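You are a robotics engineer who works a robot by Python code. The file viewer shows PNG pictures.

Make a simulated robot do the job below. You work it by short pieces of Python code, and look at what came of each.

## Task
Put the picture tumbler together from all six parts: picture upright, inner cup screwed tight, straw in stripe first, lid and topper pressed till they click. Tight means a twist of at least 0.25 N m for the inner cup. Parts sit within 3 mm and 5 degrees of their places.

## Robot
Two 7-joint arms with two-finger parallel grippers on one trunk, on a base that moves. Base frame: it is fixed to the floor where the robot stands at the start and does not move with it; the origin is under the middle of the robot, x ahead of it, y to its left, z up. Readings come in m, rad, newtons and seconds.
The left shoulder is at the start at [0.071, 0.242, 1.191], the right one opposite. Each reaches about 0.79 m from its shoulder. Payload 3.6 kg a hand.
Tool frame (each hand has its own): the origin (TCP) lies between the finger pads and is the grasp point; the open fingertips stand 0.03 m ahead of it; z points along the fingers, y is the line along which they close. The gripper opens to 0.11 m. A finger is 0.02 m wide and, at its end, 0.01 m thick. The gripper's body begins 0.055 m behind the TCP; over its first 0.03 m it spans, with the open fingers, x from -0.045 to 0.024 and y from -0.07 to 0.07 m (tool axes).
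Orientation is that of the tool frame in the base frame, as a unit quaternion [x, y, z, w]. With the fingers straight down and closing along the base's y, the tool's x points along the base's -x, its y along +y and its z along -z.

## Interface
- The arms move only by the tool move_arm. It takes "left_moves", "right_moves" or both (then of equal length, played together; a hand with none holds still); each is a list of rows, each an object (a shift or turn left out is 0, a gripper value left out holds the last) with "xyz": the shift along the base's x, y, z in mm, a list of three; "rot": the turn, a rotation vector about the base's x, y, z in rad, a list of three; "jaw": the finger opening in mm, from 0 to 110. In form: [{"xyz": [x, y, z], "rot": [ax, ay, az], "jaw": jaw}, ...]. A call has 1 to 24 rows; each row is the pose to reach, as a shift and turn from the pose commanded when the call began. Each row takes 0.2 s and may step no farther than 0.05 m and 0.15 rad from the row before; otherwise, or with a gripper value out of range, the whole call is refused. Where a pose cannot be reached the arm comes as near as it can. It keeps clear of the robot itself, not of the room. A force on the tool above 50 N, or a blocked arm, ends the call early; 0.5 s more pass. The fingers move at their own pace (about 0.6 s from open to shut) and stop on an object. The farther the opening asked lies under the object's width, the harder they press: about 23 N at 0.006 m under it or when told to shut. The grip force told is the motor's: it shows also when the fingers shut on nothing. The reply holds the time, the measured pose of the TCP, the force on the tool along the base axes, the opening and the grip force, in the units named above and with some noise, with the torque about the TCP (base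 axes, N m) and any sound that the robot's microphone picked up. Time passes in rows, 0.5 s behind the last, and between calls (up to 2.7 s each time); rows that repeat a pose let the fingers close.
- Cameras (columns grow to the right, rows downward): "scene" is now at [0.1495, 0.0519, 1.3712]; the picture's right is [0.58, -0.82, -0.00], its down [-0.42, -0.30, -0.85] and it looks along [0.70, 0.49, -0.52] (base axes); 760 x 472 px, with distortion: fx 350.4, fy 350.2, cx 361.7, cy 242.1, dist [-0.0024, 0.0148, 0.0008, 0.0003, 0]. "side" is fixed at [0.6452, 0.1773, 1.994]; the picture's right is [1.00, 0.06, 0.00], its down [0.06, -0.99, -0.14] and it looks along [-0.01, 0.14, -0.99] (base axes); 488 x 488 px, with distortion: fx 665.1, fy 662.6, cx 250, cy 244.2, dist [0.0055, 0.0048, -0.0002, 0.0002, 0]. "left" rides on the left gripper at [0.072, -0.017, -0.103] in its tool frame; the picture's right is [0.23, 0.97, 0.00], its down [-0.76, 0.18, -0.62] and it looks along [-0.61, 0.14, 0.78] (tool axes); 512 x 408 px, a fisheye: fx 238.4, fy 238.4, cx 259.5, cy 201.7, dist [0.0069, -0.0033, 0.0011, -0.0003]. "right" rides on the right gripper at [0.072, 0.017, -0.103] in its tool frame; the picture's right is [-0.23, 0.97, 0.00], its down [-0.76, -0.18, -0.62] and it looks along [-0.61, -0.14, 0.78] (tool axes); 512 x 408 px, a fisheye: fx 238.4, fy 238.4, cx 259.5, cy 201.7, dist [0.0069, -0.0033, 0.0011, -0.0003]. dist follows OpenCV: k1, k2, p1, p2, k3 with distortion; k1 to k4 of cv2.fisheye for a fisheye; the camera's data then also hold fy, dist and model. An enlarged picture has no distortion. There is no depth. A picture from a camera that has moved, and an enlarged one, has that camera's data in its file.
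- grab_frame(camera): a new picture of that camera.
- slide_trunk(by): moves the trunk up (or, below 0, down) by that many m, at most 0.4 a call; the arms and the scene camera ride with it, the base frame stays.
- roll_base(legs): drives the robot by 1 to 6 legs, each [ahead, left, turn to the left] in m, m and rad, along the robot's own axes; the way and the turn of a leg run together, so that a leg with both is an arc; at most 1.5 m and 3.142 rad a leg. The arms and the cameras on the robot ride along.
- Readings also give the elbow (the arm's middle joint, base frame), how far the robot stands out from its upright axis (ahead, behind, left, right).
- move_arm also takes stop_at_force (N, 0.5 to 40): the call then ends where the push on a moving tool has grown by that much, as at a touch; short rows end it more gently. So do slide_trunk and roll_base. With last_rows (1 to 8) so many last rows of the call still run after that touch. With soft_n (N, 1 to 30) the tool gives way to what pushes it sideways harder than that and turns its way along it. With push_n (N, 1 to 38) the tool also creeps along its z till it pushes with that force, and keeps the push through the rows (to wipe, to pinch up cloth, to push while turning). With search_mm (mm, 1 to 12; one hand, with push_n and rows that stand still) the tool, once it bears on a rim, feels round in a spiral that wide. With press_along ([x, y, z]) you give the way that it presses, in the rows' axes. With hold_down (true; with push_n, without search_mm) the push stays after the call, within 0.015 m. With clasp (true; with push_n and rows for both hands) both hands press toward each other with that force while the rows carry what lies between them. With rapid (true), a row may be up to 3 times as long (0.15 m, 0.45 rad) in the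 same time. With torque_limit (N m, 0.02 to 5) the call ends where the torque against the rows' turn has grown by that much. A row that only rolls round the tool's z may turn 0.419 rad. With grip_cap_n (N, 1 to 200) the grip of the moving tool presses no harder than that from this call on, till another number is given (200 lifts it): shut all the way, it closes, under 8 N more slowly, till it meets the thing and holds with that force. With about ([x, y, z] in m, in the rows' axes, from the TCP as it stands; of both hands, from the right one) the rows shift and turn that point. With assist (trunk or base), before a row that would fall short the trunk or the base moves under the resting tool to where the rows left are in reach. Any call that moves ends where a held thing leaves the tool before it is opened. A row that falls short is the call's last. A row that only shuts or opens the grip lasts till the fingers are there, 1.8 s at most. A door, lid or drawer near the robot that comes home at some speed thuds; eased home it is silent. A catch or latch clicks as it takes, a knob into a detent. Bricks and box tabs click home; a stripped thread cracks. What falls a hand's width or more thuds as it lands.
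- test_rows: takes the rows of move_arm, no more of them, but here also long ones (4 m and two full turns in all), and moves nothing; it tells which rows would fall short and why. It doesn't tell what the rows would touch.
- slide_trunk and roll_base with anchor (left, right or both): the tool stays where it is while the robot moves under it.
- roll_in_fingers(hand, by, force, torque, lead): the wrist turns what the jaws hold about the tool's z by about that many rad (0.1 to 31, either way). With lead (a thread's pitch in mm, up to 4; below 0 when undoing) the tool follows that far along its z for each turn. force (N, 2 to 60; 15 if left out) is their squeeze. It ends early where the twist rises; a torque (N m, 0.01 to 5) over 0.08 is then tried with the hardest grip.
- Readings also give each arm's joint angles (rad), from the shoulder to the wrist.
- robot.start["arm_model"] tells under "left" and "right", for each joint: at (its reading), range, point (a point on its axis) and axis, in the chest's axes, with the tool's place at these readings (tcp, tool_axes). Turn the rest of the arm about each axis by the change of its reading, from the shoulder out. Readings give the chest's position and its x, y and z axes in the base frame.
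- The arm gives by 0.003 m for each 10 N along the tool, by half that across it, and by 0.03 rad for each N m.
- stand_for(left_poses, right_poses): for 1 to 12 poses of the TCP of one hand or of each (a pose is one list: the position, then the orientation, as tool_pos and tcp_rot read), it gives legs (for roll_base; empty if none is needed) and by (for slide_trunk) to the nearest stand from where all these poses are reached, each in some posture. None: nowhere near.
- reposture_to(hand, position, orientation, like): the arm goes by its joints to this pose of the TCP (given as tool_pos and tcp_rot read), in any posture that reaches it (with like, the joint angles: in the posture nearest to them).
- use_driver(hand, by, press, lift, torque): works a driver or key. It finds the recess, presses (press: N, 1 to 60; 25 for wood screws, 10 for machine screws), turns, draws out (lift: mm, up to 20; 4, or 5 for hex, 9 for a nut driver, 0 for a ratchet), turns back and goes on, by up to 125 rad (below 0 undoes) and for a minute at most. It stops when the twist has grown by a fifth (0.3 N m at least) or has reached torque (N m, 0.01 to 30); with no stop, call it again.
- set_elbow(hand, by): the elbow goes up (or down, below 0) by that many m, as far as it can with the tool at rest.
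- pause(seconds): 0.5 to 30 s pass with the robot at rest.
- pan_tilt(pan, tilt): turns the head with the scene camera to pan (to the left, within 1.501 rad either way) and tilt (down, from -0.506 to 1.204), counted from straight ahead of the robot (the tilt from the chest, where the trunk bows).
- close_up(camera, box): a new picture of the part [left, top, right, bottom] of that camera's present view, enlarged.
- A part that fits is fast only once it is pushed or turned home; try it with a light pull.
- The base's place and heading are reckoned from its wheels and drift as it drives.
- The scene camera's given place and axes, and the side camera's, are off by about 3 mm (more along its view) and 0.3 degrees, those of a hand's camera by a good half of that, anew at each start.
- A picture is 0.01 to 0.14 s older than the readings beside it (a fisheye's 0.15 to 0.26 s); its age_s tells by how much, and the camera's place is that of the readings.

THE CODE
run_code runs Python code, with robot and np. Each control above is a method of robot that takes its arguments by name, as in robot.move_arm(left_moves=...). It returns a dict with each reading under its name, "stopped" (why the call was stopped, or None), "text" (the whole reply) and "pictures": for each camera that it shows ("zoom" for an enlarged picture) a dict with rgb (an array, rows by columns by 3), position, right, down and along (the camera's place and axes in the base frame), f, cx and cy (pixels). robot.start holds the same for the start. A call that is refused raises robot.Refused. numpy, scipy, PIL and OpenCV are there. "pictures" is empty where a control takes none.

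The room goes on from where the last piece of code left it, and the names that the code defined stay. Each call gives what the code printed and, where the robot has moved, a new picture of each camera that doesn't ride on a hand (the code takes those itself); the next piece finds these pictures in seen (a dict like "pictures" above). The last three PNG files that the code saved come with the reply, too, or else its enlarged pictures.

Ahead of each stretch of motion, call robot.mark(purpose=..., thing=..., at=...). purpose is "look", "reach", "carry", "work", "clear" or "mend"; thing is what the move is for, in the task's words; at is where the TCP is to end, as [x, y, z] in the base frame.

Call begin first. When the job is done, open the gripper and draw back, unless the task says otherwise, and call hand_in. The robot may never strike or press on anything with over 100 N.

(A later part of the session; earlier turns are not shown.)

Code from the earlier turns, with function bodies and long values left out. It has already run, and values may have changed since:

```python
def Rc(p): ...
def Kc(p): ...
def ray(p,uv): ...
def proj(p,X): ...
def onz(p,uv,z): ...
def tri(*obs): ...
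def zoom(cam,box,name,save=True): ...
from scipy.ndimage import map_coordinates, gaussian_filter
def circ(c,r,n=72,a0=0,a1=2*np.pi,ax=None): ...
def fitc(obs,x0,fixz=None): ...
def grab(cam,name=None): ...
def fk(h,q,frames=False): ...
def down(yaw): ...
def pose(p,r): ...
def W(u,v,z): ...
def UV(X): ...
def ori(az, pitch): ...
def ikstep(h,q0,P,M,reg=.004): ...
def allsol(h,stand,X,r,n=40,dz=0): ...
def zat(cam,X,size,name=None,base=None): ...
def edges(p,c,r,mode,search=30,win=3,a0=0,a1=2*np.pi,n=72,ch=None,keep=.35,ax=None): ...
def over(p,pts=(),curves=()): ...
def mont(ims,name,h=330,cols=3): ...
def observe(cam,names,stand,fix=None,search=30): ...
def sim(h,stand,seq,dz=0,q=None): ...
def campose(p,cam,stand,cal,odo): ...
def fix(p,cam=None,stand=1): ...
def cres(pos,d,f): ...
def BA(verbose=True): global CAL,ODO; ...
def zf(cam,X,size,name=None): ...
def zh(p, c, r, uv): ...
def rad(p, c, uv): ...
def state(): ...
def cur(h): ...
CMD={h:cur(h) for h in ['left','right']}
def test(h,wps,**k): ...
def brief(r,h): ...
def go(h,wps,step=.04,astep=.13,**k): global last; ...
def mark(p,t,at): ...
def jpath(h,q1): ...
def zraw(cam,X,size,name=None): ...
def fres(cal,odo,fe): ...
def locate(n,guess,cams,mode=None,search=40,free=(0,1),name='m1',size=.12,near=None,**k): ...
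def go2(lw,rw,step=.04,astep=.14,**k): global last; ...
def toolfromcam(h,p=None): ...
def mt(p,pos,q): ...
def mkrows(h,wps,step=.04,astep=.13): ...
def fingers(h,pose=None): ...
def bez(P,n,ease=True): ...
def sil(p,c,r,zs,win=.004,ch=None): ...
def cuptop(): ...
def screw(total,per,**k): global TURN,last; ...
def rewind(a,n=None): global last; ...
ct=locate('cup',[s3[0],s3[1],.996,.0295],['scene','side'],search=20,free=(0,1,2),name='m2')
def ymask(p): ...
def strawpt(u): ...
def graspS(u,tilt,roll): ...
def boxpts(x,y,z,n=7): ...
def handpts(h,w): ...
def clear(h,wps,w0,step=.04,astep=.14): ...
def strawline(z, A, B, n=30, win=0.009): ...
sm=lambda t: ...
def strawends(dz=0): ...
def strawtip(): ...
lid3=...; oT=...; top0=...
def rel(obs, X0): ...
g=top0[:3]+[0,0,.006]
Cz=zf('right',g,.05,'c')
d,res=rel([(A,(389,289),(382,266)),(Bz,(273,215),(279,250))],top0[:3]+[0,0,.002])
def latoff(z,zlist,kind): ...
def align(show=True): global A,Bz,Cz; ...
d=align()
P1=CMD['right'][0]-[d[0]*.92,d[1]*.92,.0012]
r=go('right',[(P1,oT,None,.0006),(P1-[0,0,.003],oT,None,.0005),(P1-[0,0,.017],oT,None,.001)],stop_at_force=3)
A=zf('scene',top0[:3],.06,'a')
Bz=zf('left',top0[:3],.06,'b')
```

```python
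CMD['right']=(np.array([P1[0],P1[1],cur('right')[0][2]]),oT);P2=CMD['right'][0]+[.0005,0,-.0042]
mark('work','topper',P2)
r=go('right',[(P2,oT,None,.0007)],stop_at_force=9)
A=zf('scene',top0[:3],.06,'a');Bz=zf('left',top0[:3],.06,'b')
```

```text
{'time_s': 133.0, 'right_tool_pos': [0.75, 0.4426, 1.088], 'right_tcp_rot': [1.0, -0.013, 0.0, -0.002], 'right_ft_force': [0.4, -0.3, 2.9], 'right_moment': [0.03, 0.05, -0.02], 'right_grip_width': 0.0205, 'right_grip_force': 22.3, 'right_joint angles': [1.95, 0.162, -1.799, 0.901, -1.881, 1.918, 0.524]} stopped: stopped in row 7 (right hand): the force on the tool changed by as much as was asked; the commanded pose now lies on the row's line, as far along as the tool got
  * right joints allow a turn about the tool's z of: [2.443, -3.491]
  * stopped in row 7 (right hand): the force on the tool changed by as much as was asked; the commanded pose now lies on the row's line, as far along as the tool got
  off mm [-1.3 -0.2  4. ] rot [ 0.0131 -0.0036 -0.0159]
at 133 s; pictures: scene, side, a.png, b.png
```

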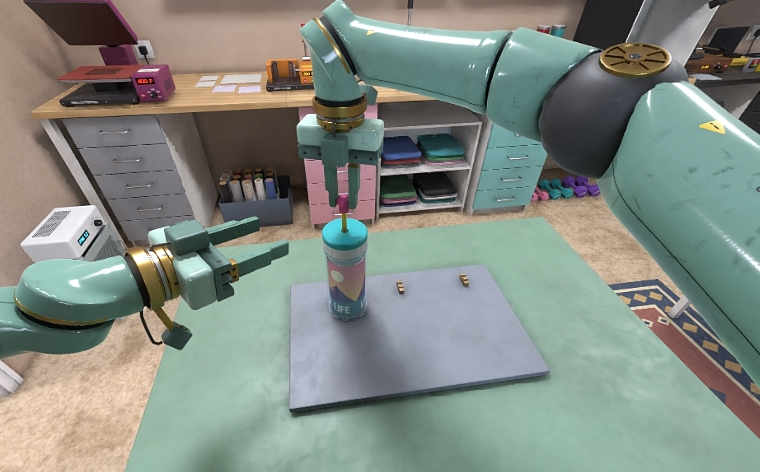

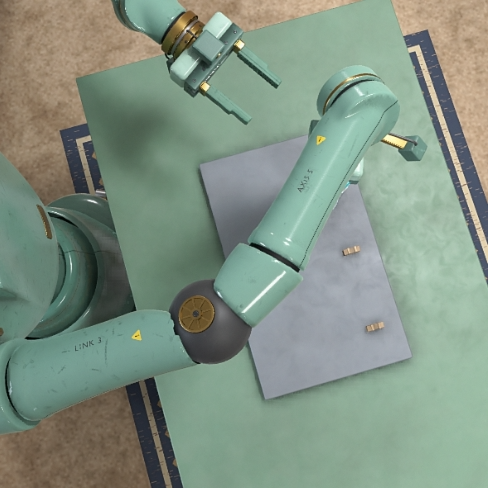

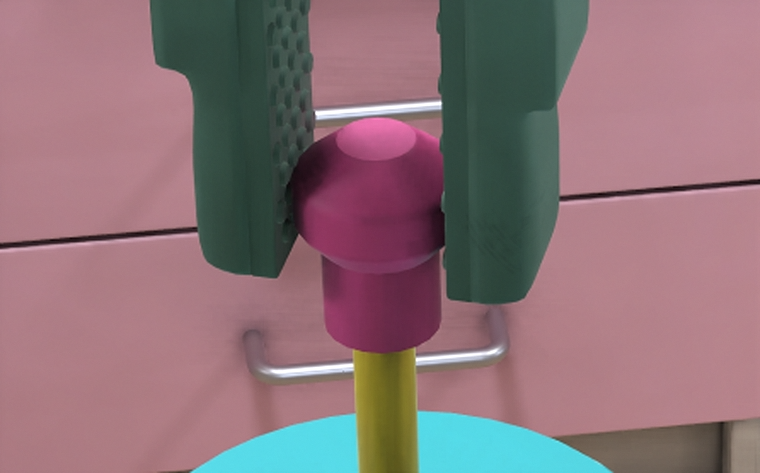

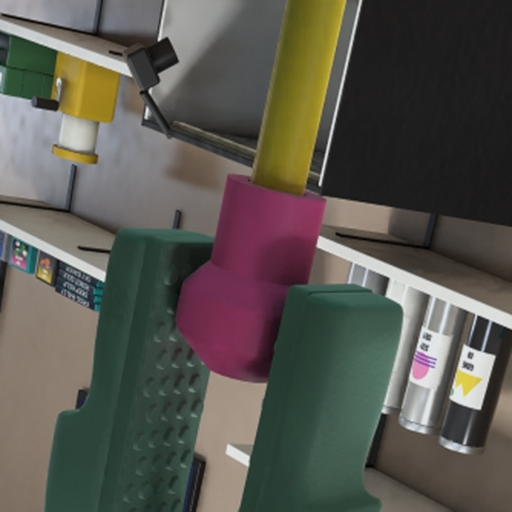

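```python
CMD['right']=(cur('right')[0],oT);P0=CMD['right'][0];PE=W(.76,.0,1.15)
mark('clear','topper',PE)
r=go('right',[(P0,oT,55)])
B=bez([P0+[0,0,.03],P0+[0,0,.07],PE+W(.04,.07,.01),PE],7)
r=go('right',[(P0+[0,0,.03],oT,70,.015)]+[(b,oT,80) for b in B],.048)
r=robot.pause(seconds=.8);last=r;print([l for l in r['text'].split('\n') if 'heard' in l])
lid4=locate('lid',lid3,['scene','side'],search=12,free=(0,1,2),size=.11,name=None)
tf=locate('topper',[top0[0],top0[1],1.0745,.005],['scene','side'],search=25,free=(0,1,2),size=.06,ch=[0,1,0],name=None)
zf('scene',[ct[0],ct[1],.945],.28,'a');zf('left',[ct[0],ct[1],1.01],.16,'b');zf('side',[ct[0],ct[1],1.0],.16,'c')
```

```text
{'time_s': 133.7, 'right_tool_pos': [0.7518, 0.4445, 1.0874], 'right_tcp_rot': [1.0, -0.013, 0.001, -0.002], 'right_ft_force': [-0.8, -0.8, 0.0], 'right_moment': [-0.01, 0.0, 0.0], 'right_grip_width': 0.0554, 'right_grip_force': 0.0, 'right_joint angles': [1.948, 0.162, -1.798, 0.904, -1.883, 1.915, 0.527]} stopped: None
  * right_mean force: [-0.15, -0.01, 0.71]
  * right joints allow a turn about the tool's z of: [2.443, -3.491]
  off mm [ 1.8  1.9 -0.6] rot [ 0.013  -0.0056 -0.0159]
{'time_s': 136.0, 'right_tool_pos': [0.7166, 0.2528, 1.1483], 'right_tcp_rot': [1.0, -0.011, 0.001, 0.0], 'right_ft_force': [0.0, -0.2, 1.0], 'right_moment': [0.0, 0.01, -0.02], 'right_grip_width': 0.0802, 'right_grip_force': 0.1, 'right_joint angles': [2.203, 0.784, -1.838, 1.609, -1.897, 2.03, 0.546]} stopped: None
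  * right joints allow a turn about the tool's z of: [2.967, -3.491]
  off mm [-0.1  0.1 -1.7] rot [ 0.009  -0.0056 -0.0119]
[]
lid [0.7518 0.4433 1.0072 0.036 ] [(66, 0.04), (72, 0.04)]
topper [0.7517 0.4437 1.0745 0.005 ] [(69, 0.02), (72, 0.02)]
at 137 s; pictures: scene, side, a.png, b.png, c.png
```

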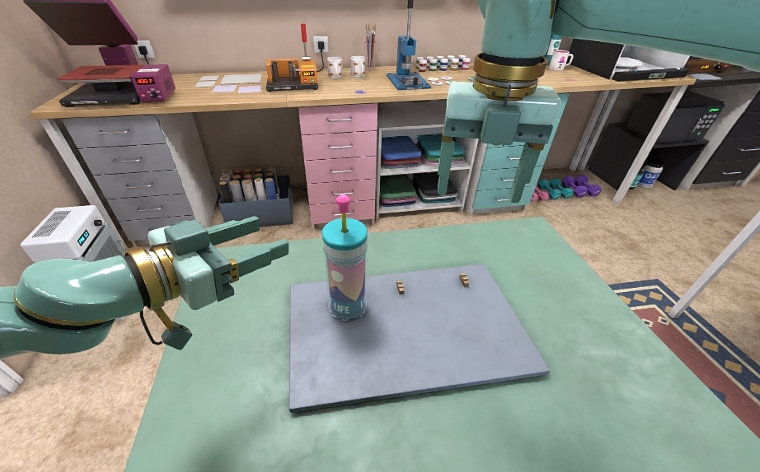

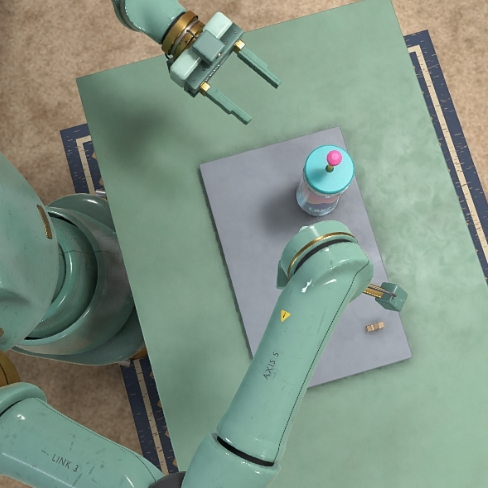

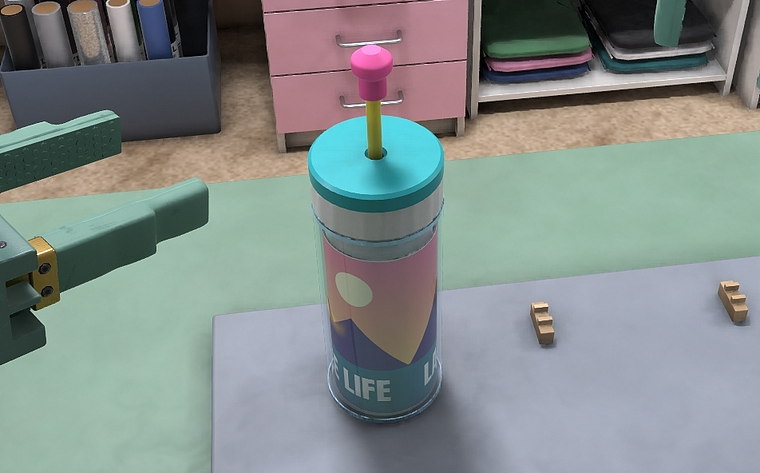

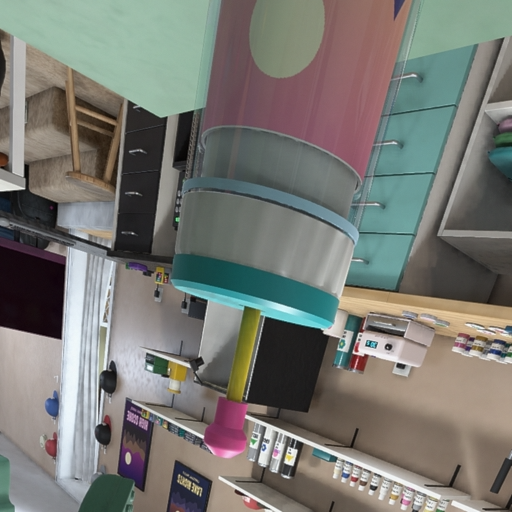

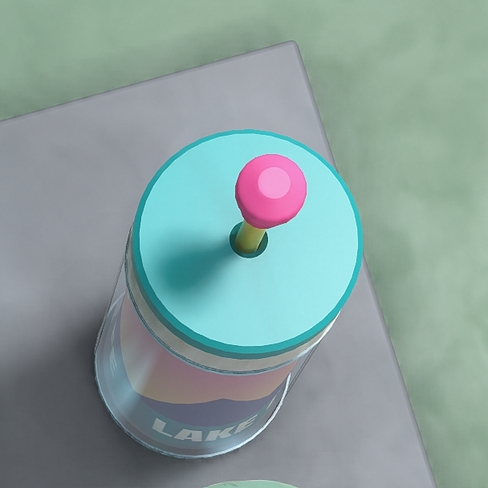

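Request:
hand_in()

```text
Handed in.
```

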